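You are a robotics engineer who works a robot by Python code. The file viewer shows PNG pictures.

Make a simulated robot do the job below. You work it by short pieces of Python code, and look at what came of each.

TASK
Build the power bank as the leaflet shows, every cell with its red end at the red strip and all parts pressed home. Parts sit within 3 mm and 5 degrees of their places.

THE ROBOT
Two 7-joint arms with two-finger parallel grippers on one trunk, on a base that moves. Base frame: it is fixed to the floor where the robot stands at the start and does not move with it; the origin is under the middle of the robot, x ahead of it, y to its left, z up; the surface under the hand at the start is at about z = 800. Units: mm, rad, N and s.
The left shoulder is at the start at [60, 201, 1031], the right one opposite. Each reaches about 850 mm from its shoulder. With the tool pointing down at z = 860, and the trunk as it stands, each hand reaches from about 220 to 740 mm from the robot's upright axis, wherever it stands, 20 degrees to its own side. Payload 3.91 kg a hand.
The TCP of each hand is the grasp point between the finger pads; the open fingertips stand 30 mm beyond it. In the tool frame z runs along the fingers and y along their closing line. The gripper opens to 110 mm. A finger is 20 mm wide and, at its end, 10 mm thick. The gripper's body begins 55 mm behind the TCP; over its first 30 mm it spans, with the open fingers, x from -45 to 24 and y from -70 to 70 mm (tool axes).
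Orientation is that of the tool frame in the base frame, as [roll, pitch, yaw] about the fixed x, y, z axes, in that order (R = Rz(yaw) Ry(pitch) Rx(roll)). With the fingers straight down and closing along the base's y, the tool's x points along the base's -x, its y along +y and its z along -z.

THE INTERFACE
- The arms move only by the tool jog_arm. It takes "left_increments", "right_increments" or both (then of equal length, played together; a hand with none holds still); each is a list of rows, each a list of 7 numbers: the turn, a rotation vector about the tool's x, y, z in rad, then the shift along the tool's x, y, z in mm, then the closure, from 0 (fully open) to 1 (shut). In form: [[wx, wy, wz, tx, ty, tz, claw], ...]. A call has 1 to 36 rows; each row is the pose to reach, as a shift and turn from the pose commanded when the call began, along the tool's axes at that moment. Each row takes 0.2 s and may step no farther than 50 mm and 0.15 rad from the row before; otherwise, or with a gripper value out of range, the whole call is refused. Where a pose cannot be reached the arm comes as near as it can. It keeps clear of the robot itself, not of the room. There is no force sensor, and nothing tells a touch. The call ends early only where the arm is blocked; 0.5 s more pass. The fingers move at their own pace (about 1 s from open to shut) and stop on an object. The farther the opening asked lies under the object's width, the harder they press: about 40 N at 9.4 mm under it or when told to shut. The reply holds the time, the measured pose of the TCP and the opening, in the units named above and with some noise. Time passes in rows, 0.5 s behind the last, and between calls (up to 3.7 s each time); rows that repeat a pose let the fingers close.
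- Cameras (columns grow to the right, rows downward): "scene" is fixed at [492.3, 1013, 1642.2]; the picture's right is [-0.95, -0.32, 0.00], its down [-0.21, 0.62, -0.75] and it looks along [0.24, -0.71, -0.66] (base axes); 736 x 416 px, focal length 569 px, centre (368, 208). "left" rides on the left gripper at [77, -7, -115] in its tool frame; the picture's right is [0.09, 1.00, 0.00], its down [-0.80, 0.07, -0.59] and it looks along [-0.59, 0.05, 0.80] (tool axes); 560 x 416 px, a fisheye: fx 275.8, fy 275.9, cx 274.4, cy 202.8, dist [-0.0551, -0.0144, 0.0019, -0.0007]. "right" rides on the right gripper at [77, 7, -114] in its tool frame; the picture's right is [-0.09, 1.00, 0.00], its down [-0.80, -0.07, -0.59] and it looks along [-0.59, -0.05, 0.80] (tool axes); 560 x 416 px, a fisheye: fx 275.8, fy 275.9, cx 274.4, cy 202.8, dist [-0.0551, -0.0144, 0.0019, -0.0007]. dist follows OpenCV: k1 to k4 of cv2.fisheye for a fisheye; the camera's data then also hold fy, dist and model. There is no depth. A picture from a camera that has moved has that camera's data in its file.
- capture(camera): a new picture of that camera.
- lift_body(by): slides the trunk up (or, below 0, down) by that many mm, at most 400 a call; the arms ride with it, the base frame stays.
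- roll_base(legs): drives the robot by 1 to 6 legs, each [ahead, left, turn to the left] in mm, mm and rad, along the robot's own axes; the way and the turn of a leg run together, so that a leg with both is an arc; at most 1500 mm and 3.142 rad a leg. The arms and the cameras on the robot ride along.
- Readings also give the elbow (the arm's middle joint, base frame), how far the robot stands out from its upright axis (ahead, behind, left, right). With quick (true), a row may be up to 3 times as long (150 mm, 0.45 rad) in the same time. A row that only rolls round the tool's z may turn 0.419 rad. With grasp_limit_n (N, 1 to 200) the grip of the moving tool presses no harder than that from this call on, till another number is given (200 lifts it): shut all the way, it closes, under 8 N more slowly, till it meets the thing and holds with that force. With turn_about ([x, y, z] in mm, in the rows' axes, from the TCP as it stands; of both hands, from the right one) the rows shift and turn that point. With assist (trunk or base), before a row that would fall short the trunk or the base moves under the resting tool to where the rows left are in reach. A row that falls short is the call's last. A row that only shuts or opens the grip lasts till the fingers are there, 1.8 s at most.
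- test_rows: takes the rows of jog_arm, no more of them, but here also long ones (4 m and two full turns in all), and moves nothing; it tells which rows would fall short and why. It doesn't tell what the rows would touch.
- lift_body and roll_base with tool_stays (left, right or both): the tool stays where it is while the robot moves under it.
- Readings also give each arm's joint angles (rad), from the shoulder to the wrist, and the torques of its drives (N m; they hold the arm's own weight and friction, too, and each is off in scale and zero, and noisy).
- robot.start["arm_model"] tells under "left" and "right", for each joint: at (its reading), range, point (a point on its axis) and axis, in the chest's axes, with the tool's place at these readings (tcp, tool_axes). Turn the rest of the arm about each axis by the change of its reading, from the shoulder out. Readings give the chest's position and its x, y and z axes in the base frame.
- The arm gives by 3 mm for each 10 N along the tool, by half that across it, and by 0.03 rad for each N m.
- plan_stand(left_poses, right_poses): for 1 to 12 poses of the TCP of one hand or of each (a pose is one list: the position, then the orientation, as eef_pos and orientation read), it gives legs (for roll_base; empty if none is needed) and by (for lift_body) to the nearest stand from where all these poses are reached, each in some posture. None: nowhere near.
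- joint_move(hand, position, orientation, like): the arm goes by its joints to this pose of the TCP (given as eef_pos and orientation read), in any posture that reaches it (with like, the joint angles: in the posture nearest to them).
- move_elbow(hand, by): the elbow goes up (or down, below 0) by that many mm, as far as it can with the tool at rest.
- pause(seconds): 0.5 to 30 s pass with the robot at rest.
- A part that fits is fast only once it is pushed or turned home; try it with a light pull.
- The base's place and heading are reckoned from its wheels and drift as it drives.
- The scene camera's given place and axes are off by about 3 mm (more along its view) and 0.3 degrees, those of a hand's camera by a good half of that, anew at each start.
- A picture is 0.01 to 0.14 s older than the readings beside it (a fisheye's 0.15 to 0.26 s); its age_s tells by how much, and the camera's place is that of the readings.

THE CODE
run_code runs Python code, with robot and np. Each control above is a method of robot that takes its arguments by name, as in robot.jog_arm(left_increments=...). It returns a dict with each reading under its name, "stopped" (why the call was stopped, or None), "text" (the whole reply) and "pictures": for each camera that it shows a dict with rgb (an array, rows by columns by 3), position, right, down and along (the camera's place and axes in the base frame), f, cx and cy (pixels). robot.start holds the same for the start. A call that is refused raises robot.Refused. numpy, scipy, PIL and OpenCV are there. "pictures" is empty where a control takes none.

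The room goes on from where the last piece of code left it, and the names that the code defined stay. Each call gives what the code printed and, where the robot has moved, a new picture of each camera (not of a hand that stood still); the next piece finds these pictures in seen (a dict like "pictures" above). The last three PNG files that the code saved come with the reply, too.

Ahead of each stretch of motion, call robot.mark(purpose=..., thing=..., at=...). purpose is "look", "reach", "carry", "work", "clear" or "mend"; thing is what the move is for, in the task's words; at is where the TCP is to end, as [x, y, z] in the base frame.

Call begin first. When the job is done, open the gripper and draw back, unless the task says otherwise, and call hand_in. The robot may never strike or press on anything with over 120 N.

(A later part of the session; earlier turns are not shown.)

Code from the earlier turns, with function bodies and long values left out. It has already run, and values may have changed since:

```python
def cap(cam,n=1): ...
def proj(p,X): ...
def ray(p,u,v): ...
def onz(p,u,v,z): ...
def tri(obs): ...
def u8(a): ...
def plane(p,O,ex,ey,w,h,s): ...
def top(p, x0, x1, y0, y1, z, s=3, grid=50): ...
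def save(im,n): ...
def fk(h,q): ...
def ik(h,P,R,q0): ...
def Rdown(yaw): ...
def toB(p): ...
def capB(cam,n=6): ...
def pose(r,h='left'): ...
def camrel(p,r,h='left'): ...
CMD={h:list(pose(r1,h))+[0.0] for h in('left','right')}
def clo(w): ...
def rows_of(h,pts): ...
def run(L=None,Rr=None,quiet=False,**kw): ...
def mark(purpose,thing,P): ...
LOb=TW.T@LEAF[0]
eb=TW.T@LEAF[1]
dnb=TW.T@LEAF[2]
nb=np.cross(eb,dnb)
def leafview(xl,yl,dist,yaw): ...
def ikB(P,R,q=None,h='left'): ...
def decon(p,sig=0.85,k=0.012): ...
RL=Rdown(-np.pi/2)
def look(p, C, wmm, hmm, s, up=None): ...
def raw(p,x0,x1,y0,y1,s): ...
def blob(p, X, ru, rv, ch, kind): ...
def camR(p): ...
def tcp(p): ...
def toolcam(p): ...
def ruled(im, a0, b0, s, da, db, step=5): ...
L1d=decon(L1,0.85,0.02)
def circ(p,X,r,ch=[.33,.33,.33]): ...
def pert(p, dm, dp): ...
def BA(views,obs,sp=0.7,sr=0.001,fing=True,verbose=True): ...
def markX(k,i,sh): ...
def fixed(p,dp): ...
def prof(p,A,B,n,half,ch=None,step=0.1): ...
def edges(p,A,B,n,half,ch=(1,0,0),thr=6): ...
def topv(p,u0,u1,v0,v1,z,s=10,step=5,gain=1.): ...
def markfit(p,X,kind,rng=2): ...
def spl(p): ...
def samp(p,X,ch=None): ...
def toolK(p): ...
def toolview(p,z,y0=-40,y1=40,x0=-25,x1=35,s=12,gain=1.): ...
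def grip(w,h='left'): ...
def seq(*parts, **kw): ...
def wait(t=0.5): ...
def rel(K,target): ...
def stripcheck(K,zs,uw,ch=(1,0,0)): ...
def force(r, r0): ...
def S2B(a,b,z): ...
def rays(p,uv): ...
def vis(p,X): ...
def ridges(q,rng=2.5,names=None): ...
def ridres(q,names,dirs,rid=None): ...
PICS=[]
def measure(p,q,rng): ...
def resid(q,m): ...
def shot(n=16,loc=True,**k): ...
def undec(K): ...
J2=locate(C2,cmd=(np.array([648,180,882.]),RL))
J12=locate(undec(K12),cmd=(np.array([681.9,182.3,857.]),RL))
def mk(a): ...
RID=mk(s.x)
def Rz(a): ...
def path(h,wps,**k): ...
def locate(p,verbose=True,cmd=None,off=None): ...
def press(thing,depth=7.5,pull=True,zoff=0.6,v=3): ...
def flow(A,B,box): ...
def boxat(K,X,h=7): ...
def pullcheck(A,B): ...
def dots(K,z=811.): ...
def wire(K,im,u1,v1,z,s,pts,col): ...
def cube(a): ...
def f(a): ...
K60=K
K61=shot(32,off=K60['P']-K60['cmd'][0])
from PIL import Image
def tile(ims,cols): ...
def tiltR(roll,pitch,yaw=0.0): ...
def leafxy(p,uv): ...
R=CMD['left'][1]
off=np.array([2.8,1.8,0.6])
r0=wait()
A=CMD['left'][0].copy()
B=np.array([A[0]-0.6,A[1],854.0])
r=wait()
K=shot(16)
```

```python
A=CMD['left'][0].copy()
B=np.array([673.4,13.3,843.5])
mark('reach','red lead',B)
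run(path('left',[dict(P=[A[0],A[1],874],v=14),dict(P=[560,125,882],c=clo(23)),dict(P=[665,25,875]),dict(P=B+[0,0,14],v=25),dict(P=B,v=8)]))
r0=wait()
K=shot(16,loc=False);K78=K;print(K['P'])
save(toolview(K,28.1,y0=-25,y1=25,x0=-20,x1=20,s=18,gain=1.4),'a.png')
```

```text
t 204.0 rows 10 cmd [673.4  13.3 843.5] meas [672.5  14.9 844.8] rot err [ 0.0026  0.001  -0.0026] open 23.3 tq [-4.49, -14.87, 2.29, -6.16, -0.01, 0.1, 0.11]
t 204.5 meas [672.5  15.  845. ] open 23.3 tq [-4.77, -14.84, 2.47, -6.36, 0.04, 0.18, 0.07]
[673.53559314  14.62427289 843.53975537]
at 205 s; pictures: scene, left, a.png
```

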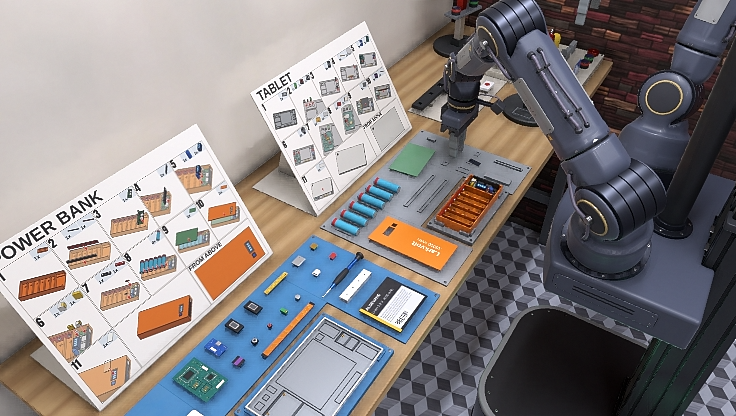

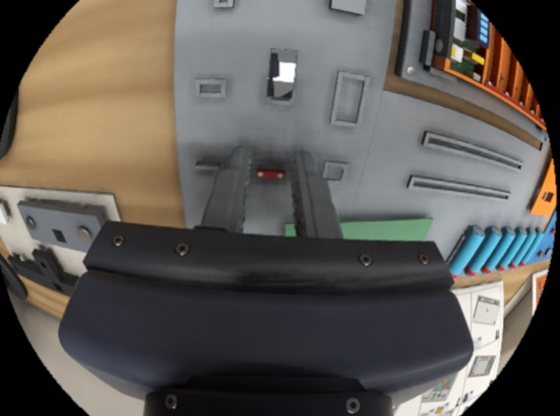

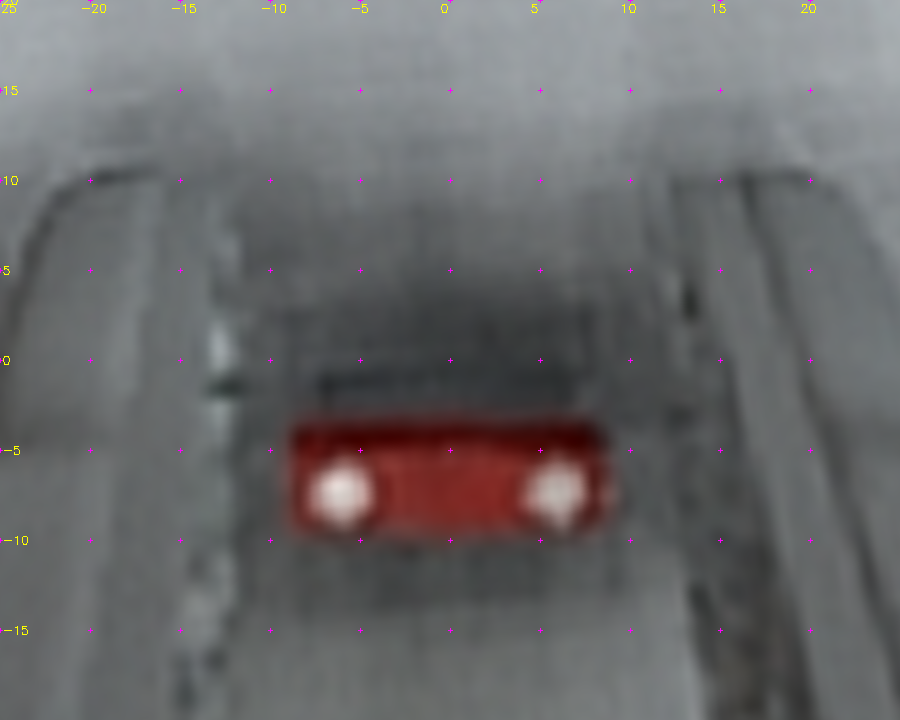

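```python
A=CMD['left'][0].copy();R=CMD['left'][1]
B=A+[-0.8,0,-0.2]
run([(B,R,CMD['left'][2]),(B,R,1.0),(B,R,1.0)],grasp_limit_n=20)
K=shot(8,loc=False)
save(toolview(K,28.1,y0=-25,y1=25,x0=-20,x1=20,s=18,gain=1.4),'a.png')
```

```text
t 205.9 rows 3 cmd [672.6  13.3 843.3] meas [671.   12.9 843.5] rot err [ 0.0036  0.003  -0.0026] open 17.1 tq [-4.54, -14.05, 2.3, -6.62, 0.08, 0.24, 0.04]
at 206 s; pictures: scene, left, a.png
```

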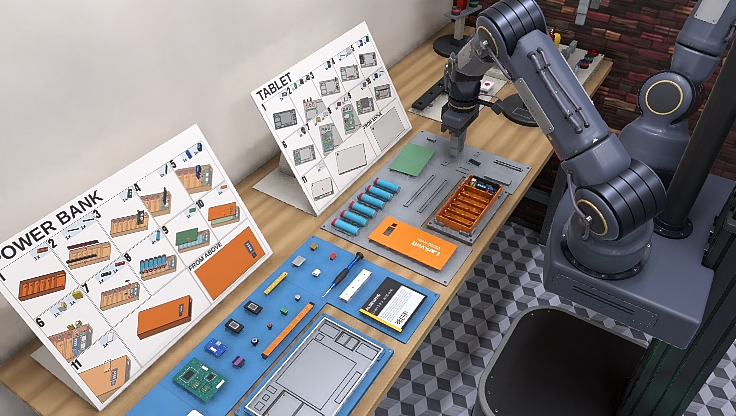

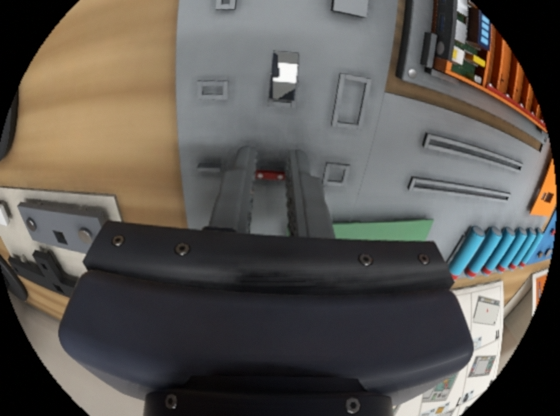

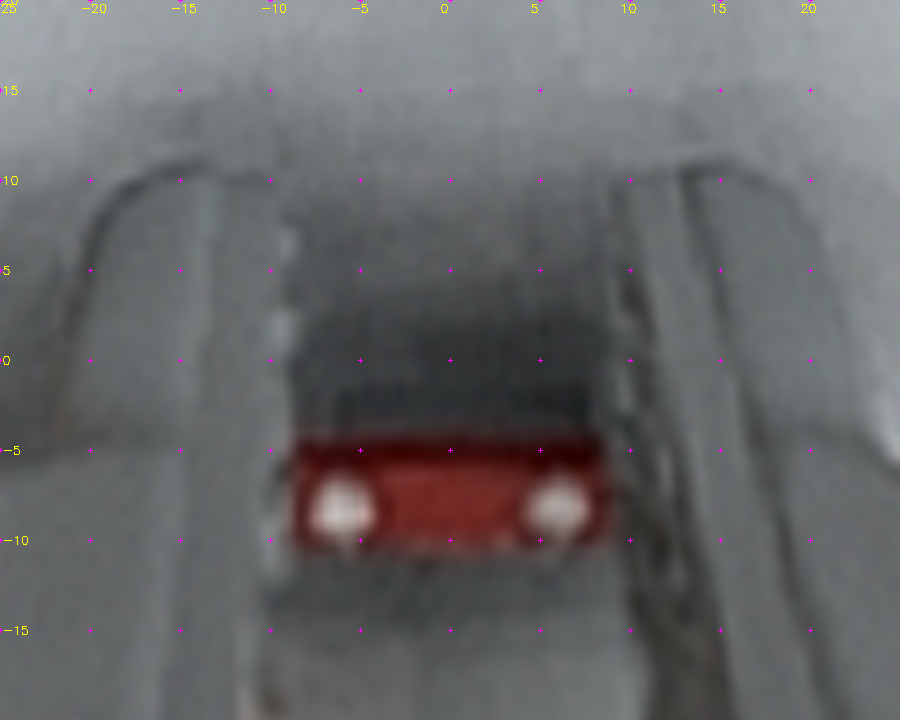

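```python
A=CMD['left'][0].copy()
OFF=np.array([2.5,1.7,0.5])
B=np.array([584.8,134.3,868.0])-OFF
mark('carry','red lead',B-[0,0,6])
run(path('left',[dict(P=A+[0,0,14],v=12),dict(P=[660,28,880]),dict(P=[590,122,882]),dict(P=B+[0,0,6],v=20),dict(P=B,v=8)]))
r0=wait()
K=shot(16);K79=K
save(topv(K,570,607,110,160,835.5,s=18,gain=1.4),'a.png')
save(toolview(K,28.1,y0=-25,y1=25,x0=-20,x1=20,s=18,gain=1.4),'b.png')
save(topv(K,515,550,110,160,833.4,s=18,gain=1.4),'c.png')
```

```text
t 207.7 rows 8 cmd [582.3 132.6 867.5] meas [581.5 133.6 867.1] rot err [ 0.0066  0.003  -0.0046] open 17.1 tq [-3.56, -9.3, 1.75, -5.81, -0.04, 0.11, 0.11]
t 208.2 meas [581.9 133.3 867.2] open 17.1 tq [-3.48, -9.54, 2.04, -5.7, 0.05, 0.2, 0.08]
marks 10 ridges 46 P [584.28 134.8  867.98] sd [0.08 0.08 0.18] -cam [ 3.07  2.18 -0.5 ] -cmd [1.98 2.2  0.48] rot [ 3.5  3.1 -2.9] cost 8.1
at 208 s; pictures: scene, left, a.png, b.png, c.png
```

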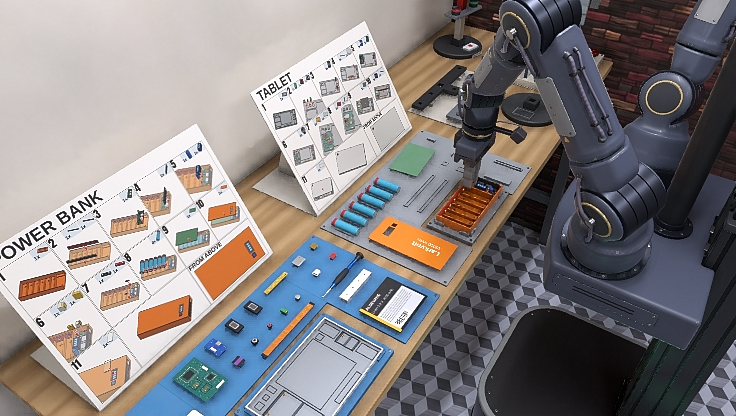

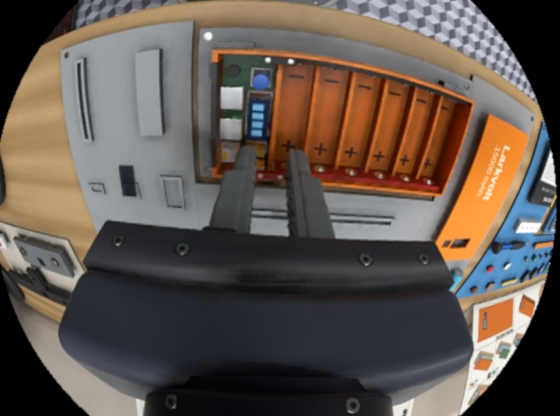

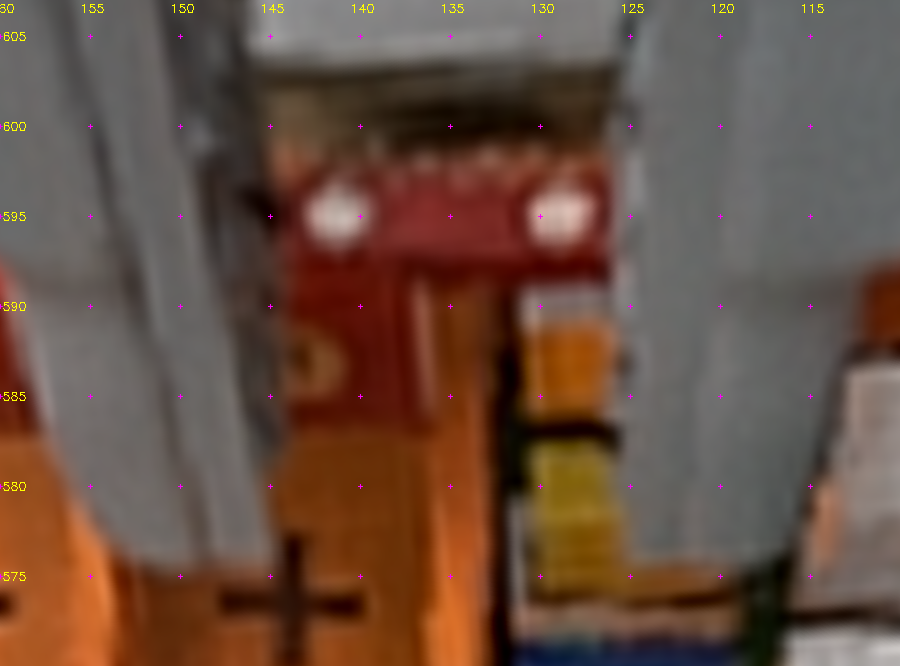

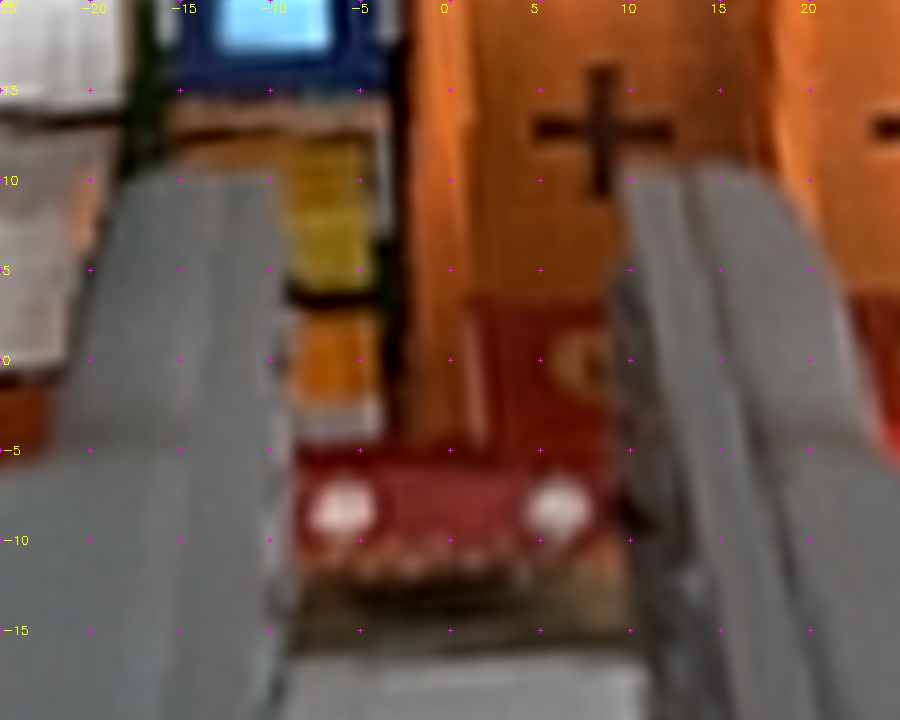

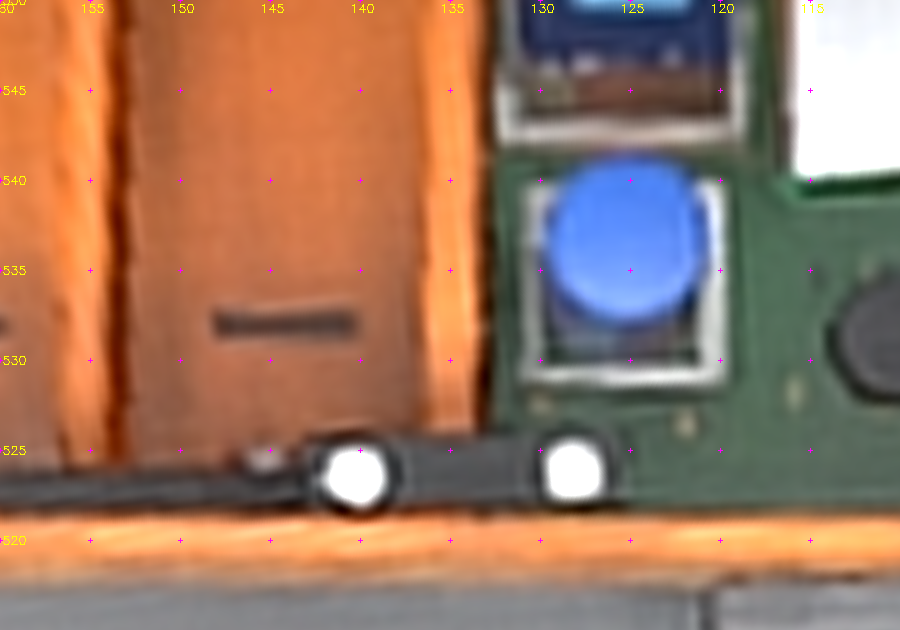

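```python
B1=rel(K,[584.6,134.2,863.0]);B=rel(K,[585.2,134.1,861.0])
seq([dict(P=B1,v=3),dict(P=B,v=1.5)],quiet=True)
r=wait();print('F',force(r,r0))
K=shot(16);K80=K
save(topv(K,570,607,110,160,833.4,s=18,gain=1.4),'a.png')
save(toolview(K,28.1,y0=-25,y1=25,x0=-20,x1=20,s=18,gain=1.4),'b.png')
```

```text
t 209.9 meas [582.4 133.2 861.3] open 17.1 tq [-3.81, -8.86, 1.9, -4.71, 0.12, 0.02, 0.1]
F [0.2 1.  3.5]
marks 10 ridges 46 P [585.8  133.63 861.47] sd [0.08 0.08 0.17] -cam [ 2.    1.48 -0.33] -cmd [2.58 1.72 0.95] rot [ 6.   0.4 -1.3] cost 7.4
at 210 s; pictures: scene, left, a.png, b.png
```

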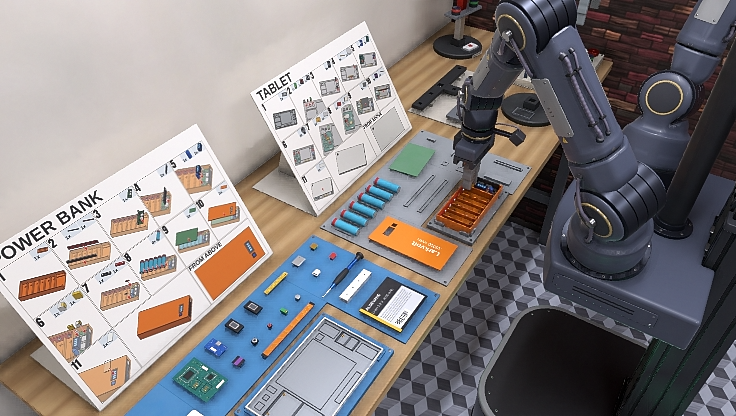

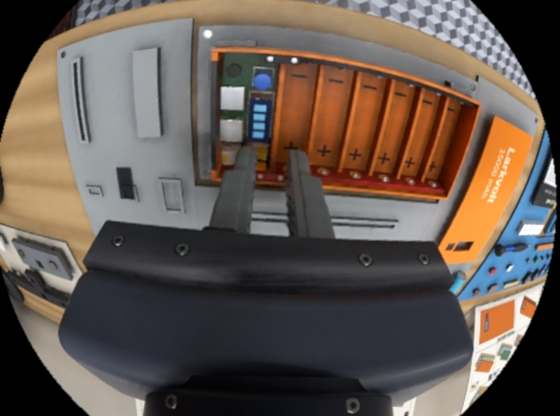

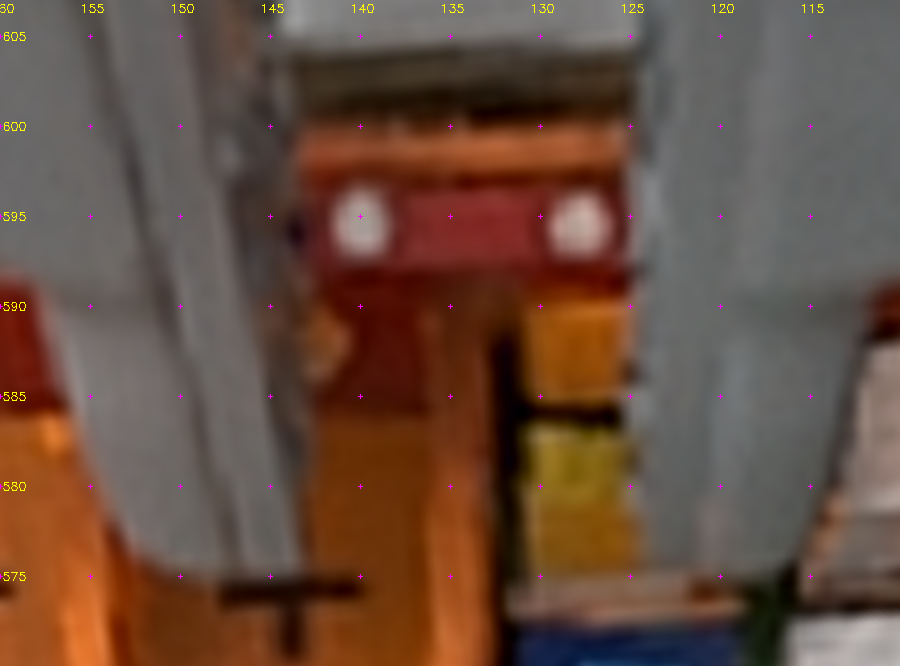

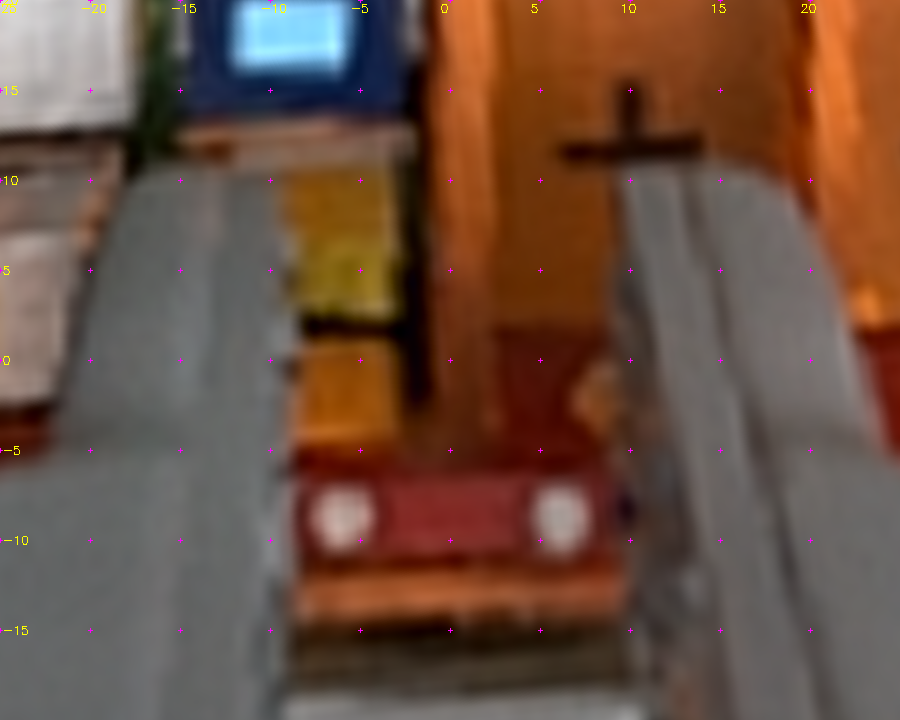

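```python
A=CMD['left'][0].copy()
mark('work','red lead',A+[-0.8,0.4,2])
up=A+[-0.8,0.4,5.5]
keep=list(CMD['left'])
pts=grip(21);CMD['left']=list(pts[-1])
pts+=path('left',[dict(P=up,v=5)]);CMD['left']=list(pts[-1])
pts+=[(up,keep[1],1.0)]*2
CMD['left']=keep
run(pts,quiet=True)
r0=wait()
K=shot(16);K81=K
save(topv(K,570,607,110,160,833.4,s=18,gain=1.4),'a.png')
```

```text
t 212.8 meas [581.5 132.3 867.4] open 0.0 tq [-3.47, -9.82, 2.02, -5.52, 0.04, 0.19, 0.07]
marks 12 ridges 47 P [584.35 133.99 866.36] sd [0.08 0.08 0.17] -cam [2.71 1.38 0.24] -cmd [1.92 1.68 0.34] rot [ 1.4 -0.1 -2.3] cost 8.2
at 213 s; pictures: scene, left, a.png
```

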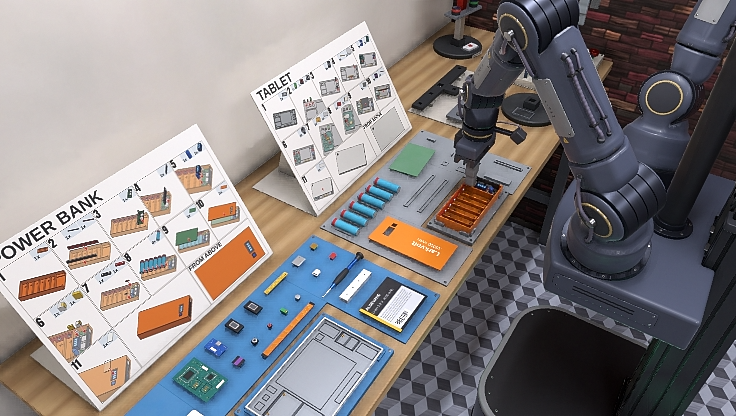

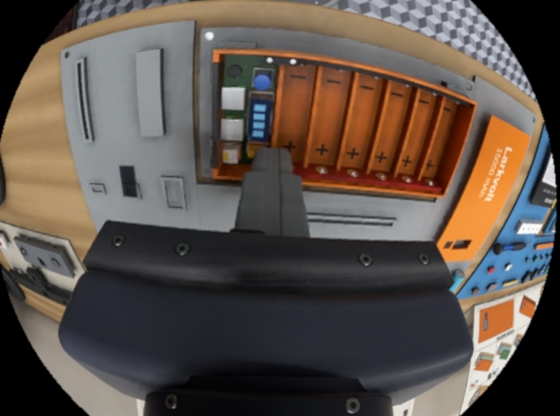

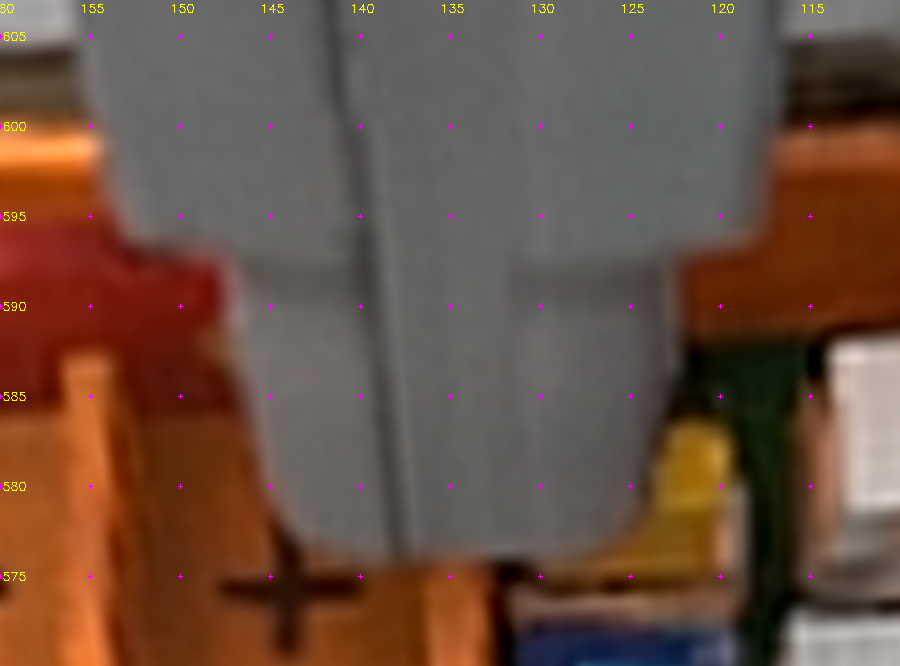

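```python
A=CMD['left'][0].copy()
B=np.array([A[0]+0.5,A[1]+0.3,854.0])
seq([dict(P=[B[0],B[1],863.5],v=3),dict(P=B,v=3.5)],quiet=True)
r=wait();print('F',force(r,r0))
K=shot(16);K82=K
save(topv(K,570,607,110,160,833.4,s=18,gain=1.4),'a.png')
ims=[]
for n_,p_ in (('J12',J12),('K2',J2),('K60',K60),('K61',K61),('p12',PICS[12]),('L1',L1d)):
    print(n_,np.round(p_['position']))
    ims.append(topv(p_,705,800,195,405,816,s=3.2,step=10,gain=1.1))
save(tile(ims,2),'b.png')
```

```text
t 214.6 meas [582.5 132.6 862.2] open 0.0 tq [-1.06, -3.03, -0.04, -2.36, -0.03, -0.21, 0.06]
F [-1.8  1.1 23.1]
marks 10 ridges 47 P [584.5  134.07 862.9 ] sd [0.08 0.08 0.17] -cam [ 0.77  1.69 -0.47] -cmd [1.58 1.46 8.9 ] rot [ -0.3 -10.5  -2.6] cost 8.8
J12 [679. 260. 971.]
K2 [644. 257. 997.]
K60 [648. 157. 972.]
K61 [650. 157. 960.]
p12 [593. 281. 971.]
L1 [ 559.  187. 1217.]
at 215 s; pictures: scene, left, a.png, b.png
```

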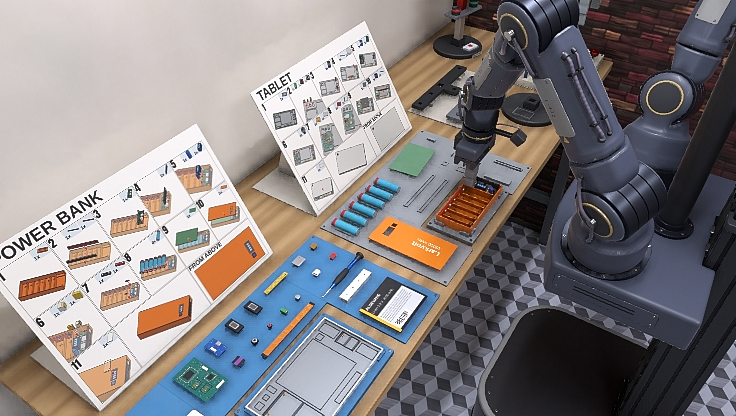

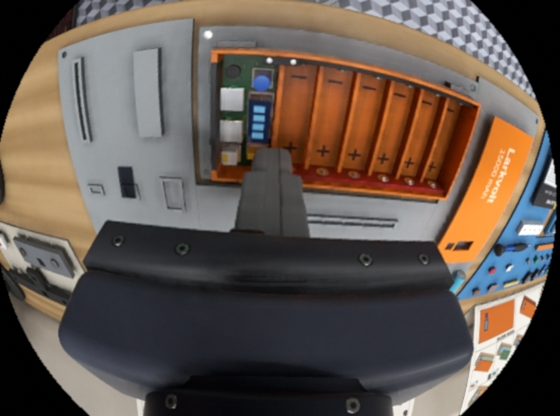

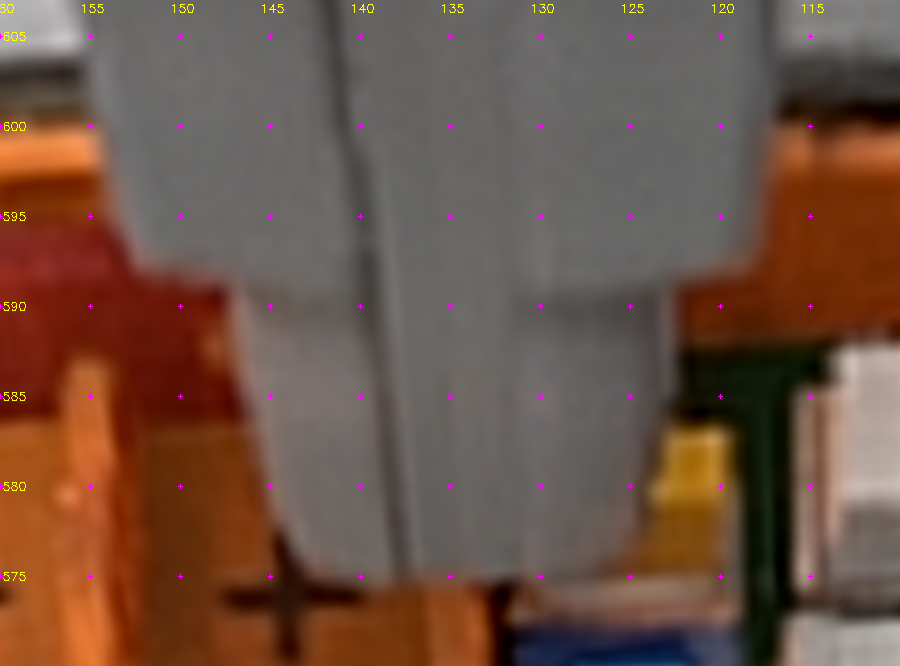

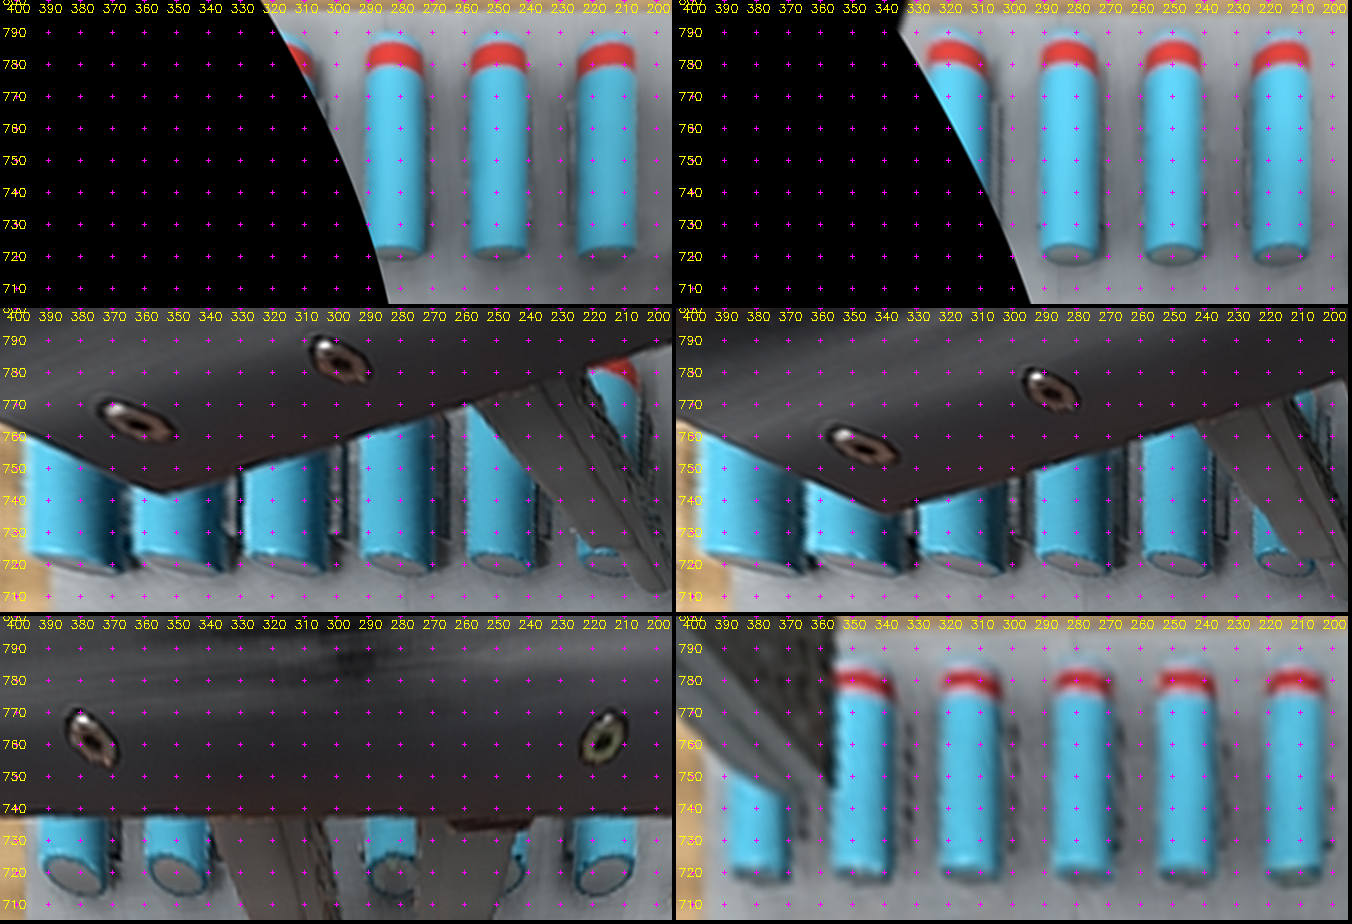

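```python
print(LOb,eb,dnb,nb)
for z in (810,850,880,905,950):
    t=(z-LOb[2])/dnb[2];print(z,np.round(LOb+t*dnb),np.round(LOb+t*dnb+440*eb))
S=capB('scene',16)
save(raw(S,230,450,10,260,5),'a.png')
print(RID)
```

```text
[ 987.97688339  943.76840587 1063.57474343] [-1.54706114e-03 -9.99998803e-01 -2.71267245e-16] [-4.95340769e-01  7.66323373e-04 -8.68698414e-01] [ 0.86869737 -0.00134393 -0.49534136]
810 [843. 944. 810.] [843. 504. 810.]
850 [866. 944. 850.] [866. 504. 850.]
880 [883. 944. 880.] [883. 504. 880.]
905 [898. 944. 905.] [897. 504. 905.]
950 [923. 944. 950.] [923. 504. 950.]
(P, R, q=None, h='left')
{'near': (0, np.float64(-38.62924172761516), np.float64(835.662217224785), 2.0, -100, 62), 'far': (0, np.float64(38.81963960938413), np.float64(835.662217224785), 2.0, -100, 62), 'end': (1, np.float64(65.32680446776298), np.float64(835.662217224785), 2.0, -36, 36), 'part': (1, np.float64(-65.7999742106012), np.float64(830.3850751656165), 2.8, -33, 33), 'rib0': (1, 43.9, np.float64(823.7510297623624), 2.6, -30, 30), 'rib1': (1, 21.95, np.float64(823.7510297623624), 2.6, -30, 30), 'rib2': (1, 0.0, np.float64(823.7510297623624), 2.6, -30, 30), 'rib3': (1, -21.95, np.float64(823.7510297623624), 2.6, -30, 30), 'rib4': (1, -43.9, np.float64(823.7510297623624), 2.6, -30, 30)}
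at 215 s; pictures: a.png
```

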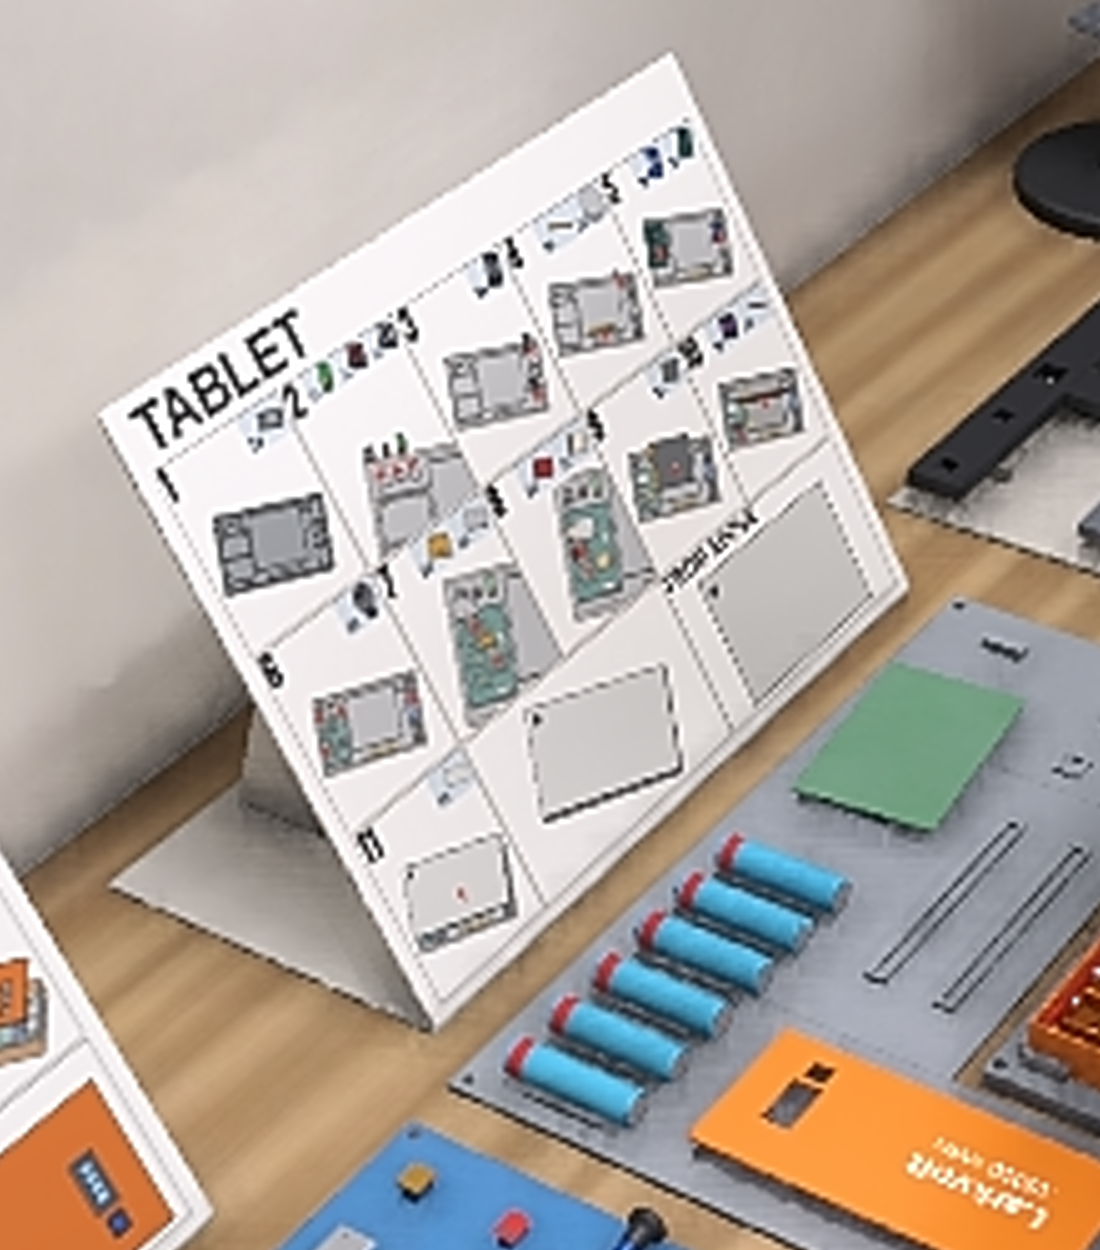

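```python
A=CMD['left'][0].copy()
B=np.array([750.3,215.8,863.0])
mark('reach','cell',B-[0,0,13])
run(path('left',[dict(P=[A[0],A[1],874],v=14),dict(P=[665,175,885],R=Rdown(-np.pi/4),c=clo(76)),dict(P=B+[0,0,8],R=RL),dict(P=B,v=12)],w=0.145))
r0=wait()
K=shot(16,loc=False);K83=K
print(K['P'])
save(topv(K,700,800,195,270,814.2,s=10,gain=1.1),'a.png')
Image.fromarray(np.clip(K['rgb'],0,255).astype(np.uint8)).resize((1120,832),Image.BICUBIC).save('c.png')
```

```text
t 218.0 rows 15 cmd [750.3 215.8 863. ] meas [748.3 214.5 864. ] rot err [0.001  0.0036 0.0002] open 76.1 tq [-5.82, -15.1, 3.62, -5.75, -0.02, 0.1, 0.11]
t 218.5 meas [748.2 214.5 864.1] open 76.1 tq [-5.36, -14.95, 3.87, -5.97, 0.05, 0.18, 0.09]
[749.87729735 215.09305422 863.24267298]
at 219 s; pictures: scene, left, a.png, c.png
```

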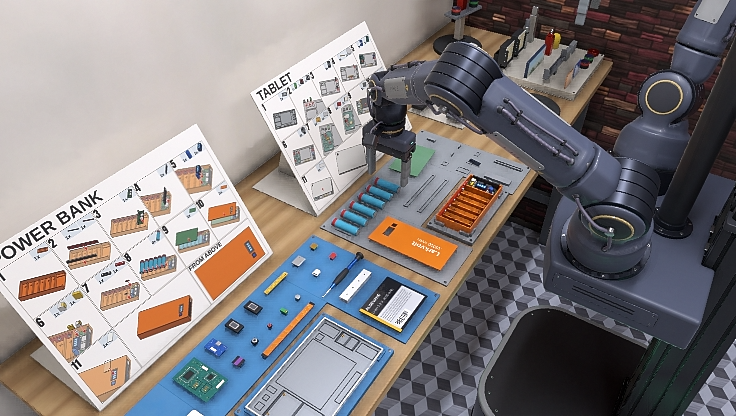

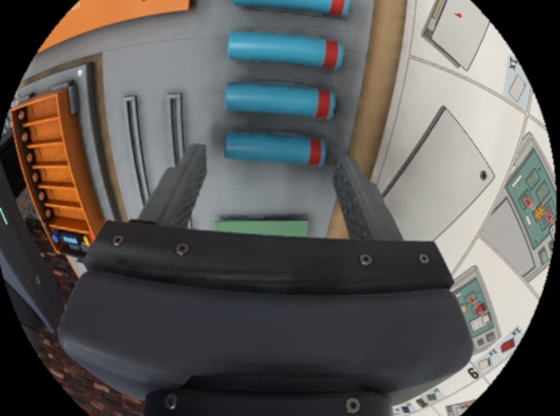

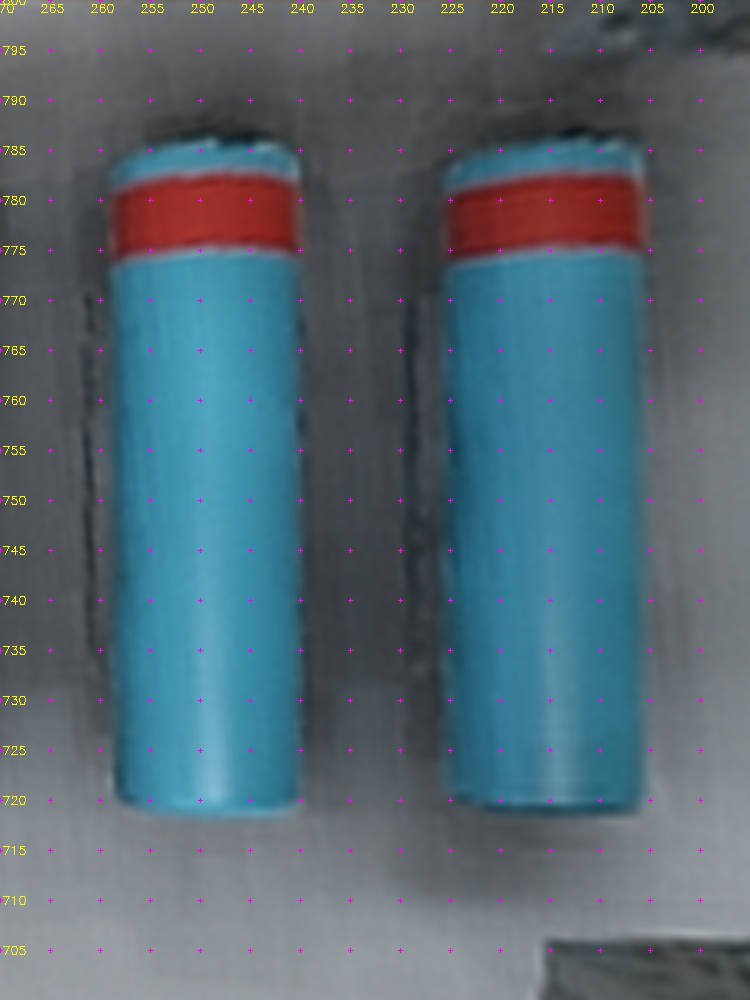

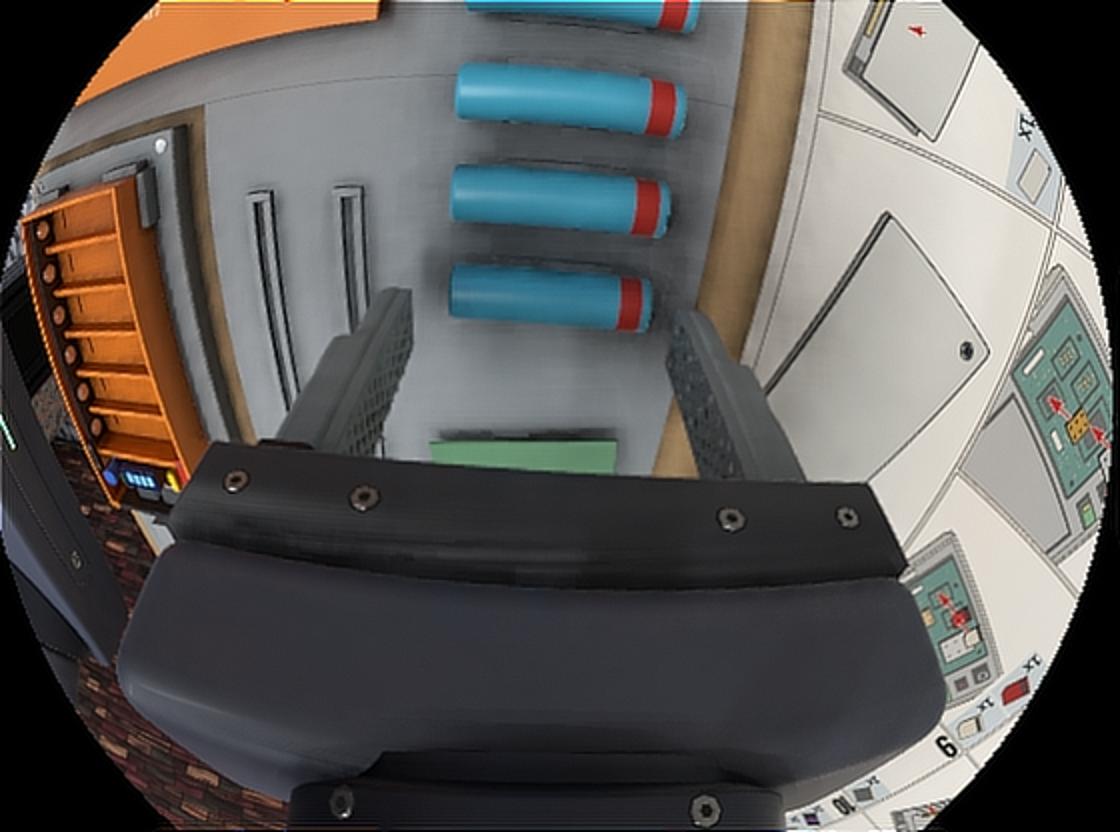

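```python
A=CMD['left'][0].copy()
B=np.array([A[0]+1.9,A[1]+0.5,849.0])
R=CMD['left'][1]
pts=path('left',[dict(P=B,c=clo(70),v=7)])
pts+=[(B,R,1.0)]*2
run(pts,grasp_limit_n=25)
K=shot(12,loc=False);K84=K;print(K['P'])
save(toolview(K,35.5,y0=-45,y1=45,x0=-20,x1=25,s=12,gain=1.2),'a.png')
```

```text
t 220.4 rows 6 cmd [752.2 216.3 849. ] meas [751.5 215.7 849.7] rot err [0.002  0.0076 0.0002] open 63.9 tq [-5.07, -14.95, 3.76, -6.09, -0.07, 0.22, 0.06]
[754.3225496  216.62249716 849.14726916]
at 220 s; pictures: scene, left, a.png
```

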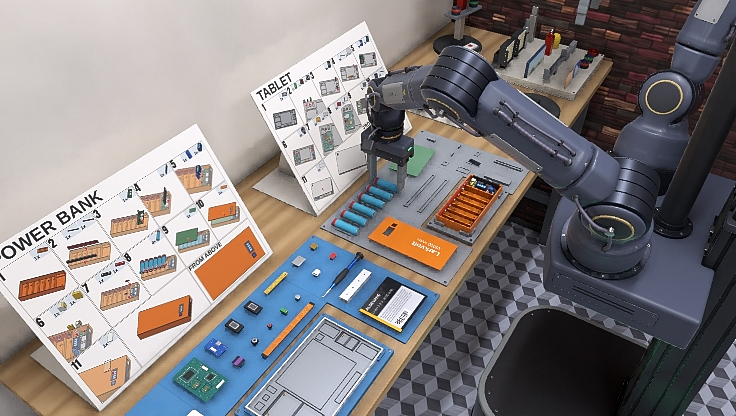

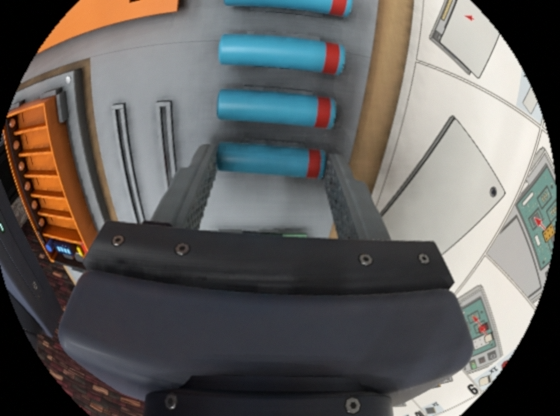

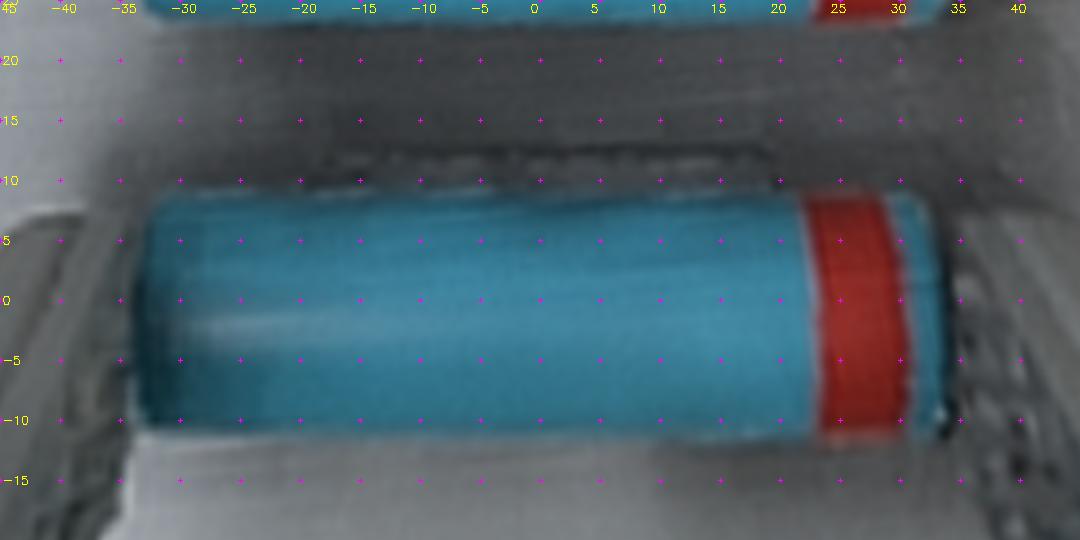

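```python
def cellx(K,zc=35.5,R_=9.1):
    T=toolK(K);out=[]
    for y in (-22,-8,8,16):
        sx,I=prof(T,np.array([0,y-5,zc]),np.array([0,y+5,zc]),np.array([1.,0,0]),15,(-1,0.0,1))
        I=np.asarray(I,float).reshape(len(sx),-1)[:,0]
        g=np.gradient(I,sx);a=sx[np.argmax(g*(sx<-4))];b=sx[np.argmin(g*(sx>4))]
        C=T['position'];ang=[np.arctan2(C[0]-e,zc-C[2]) for e in (a,b)];m=np.mean(ang)
        out.append((y,round(C[0]-np.tan(m)*(zc-C[2]),2),round(abs(ang[0]-ang[1])*(zc-C[2])/np.cos(m),2)))
    return out
print(cellx(K84))
A=CMD['left'][0].copy()
OFF=np.array([1.5,0.9,0.6])
B=np.array([558.9,146.7,880.0])-OFF
mark('carry','cell',B-[0,0,14.5])
run(path('left',[dict(P=A+[0,0,16],v=14),dict(P=[730,208,890]),dict(P=[570,150,897]),dict(P=B+[0,0,7],v=20),dict(P=B,v=9)]))
r0=wait()
K=shot(16);K85=K
print(cellx(K))
save(topv(K,510,607,120,180,833.4,s=11,gain=1.3),'a.png')
save(toolview(K,35.5,y0=-45,y1=45,x0=-20,x1=25,s=12,gain=1.2),'b.png')
```

```text
[(-22, np.float64(-1.04), np.float64(17.37)), (-8, np.float64(-0.98), np.float64(17.64)), (8, np.float64(-1.13), np.float64(17.54)), (16, np.float64(-1.23), np.float64(17.54))]
t 222.6 rows 9 cmd [557.4 145.8 879.4] meas [555.7 145.2 878.3] rot err [0.003  0.0026 0.0032] open 63.9 tq [-3.74, -9.06, 2.62, -5.64, -0.04, 0.15, 0.08]
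t 223.1 meas [556.2 145.1 878.5] open 63.9 tq [-3.35, -9.6, 2.95, -5.4, 0.04, 0.21, 0.07]
marks 8 ridges 31 P [558.41 145.91 878.96] sd [0.1  0.09 0.22] -cam [0.73 0.86 0.17] -cmd [ 1.01  0.11 -0.44] rot [3.7 1.3 1.4] cost 8.6
[(-22, np.float64(-0.82), np.float64(18.09)), (-8, np.float64(-0.68), np.float64(17.83)), (8, np.float64(-0.83), np.float64(17.73)), (16, np.float64(-1.07), np.float64(17.99))]
at 223 s; pictures: scene, left, a.png, b.png
```

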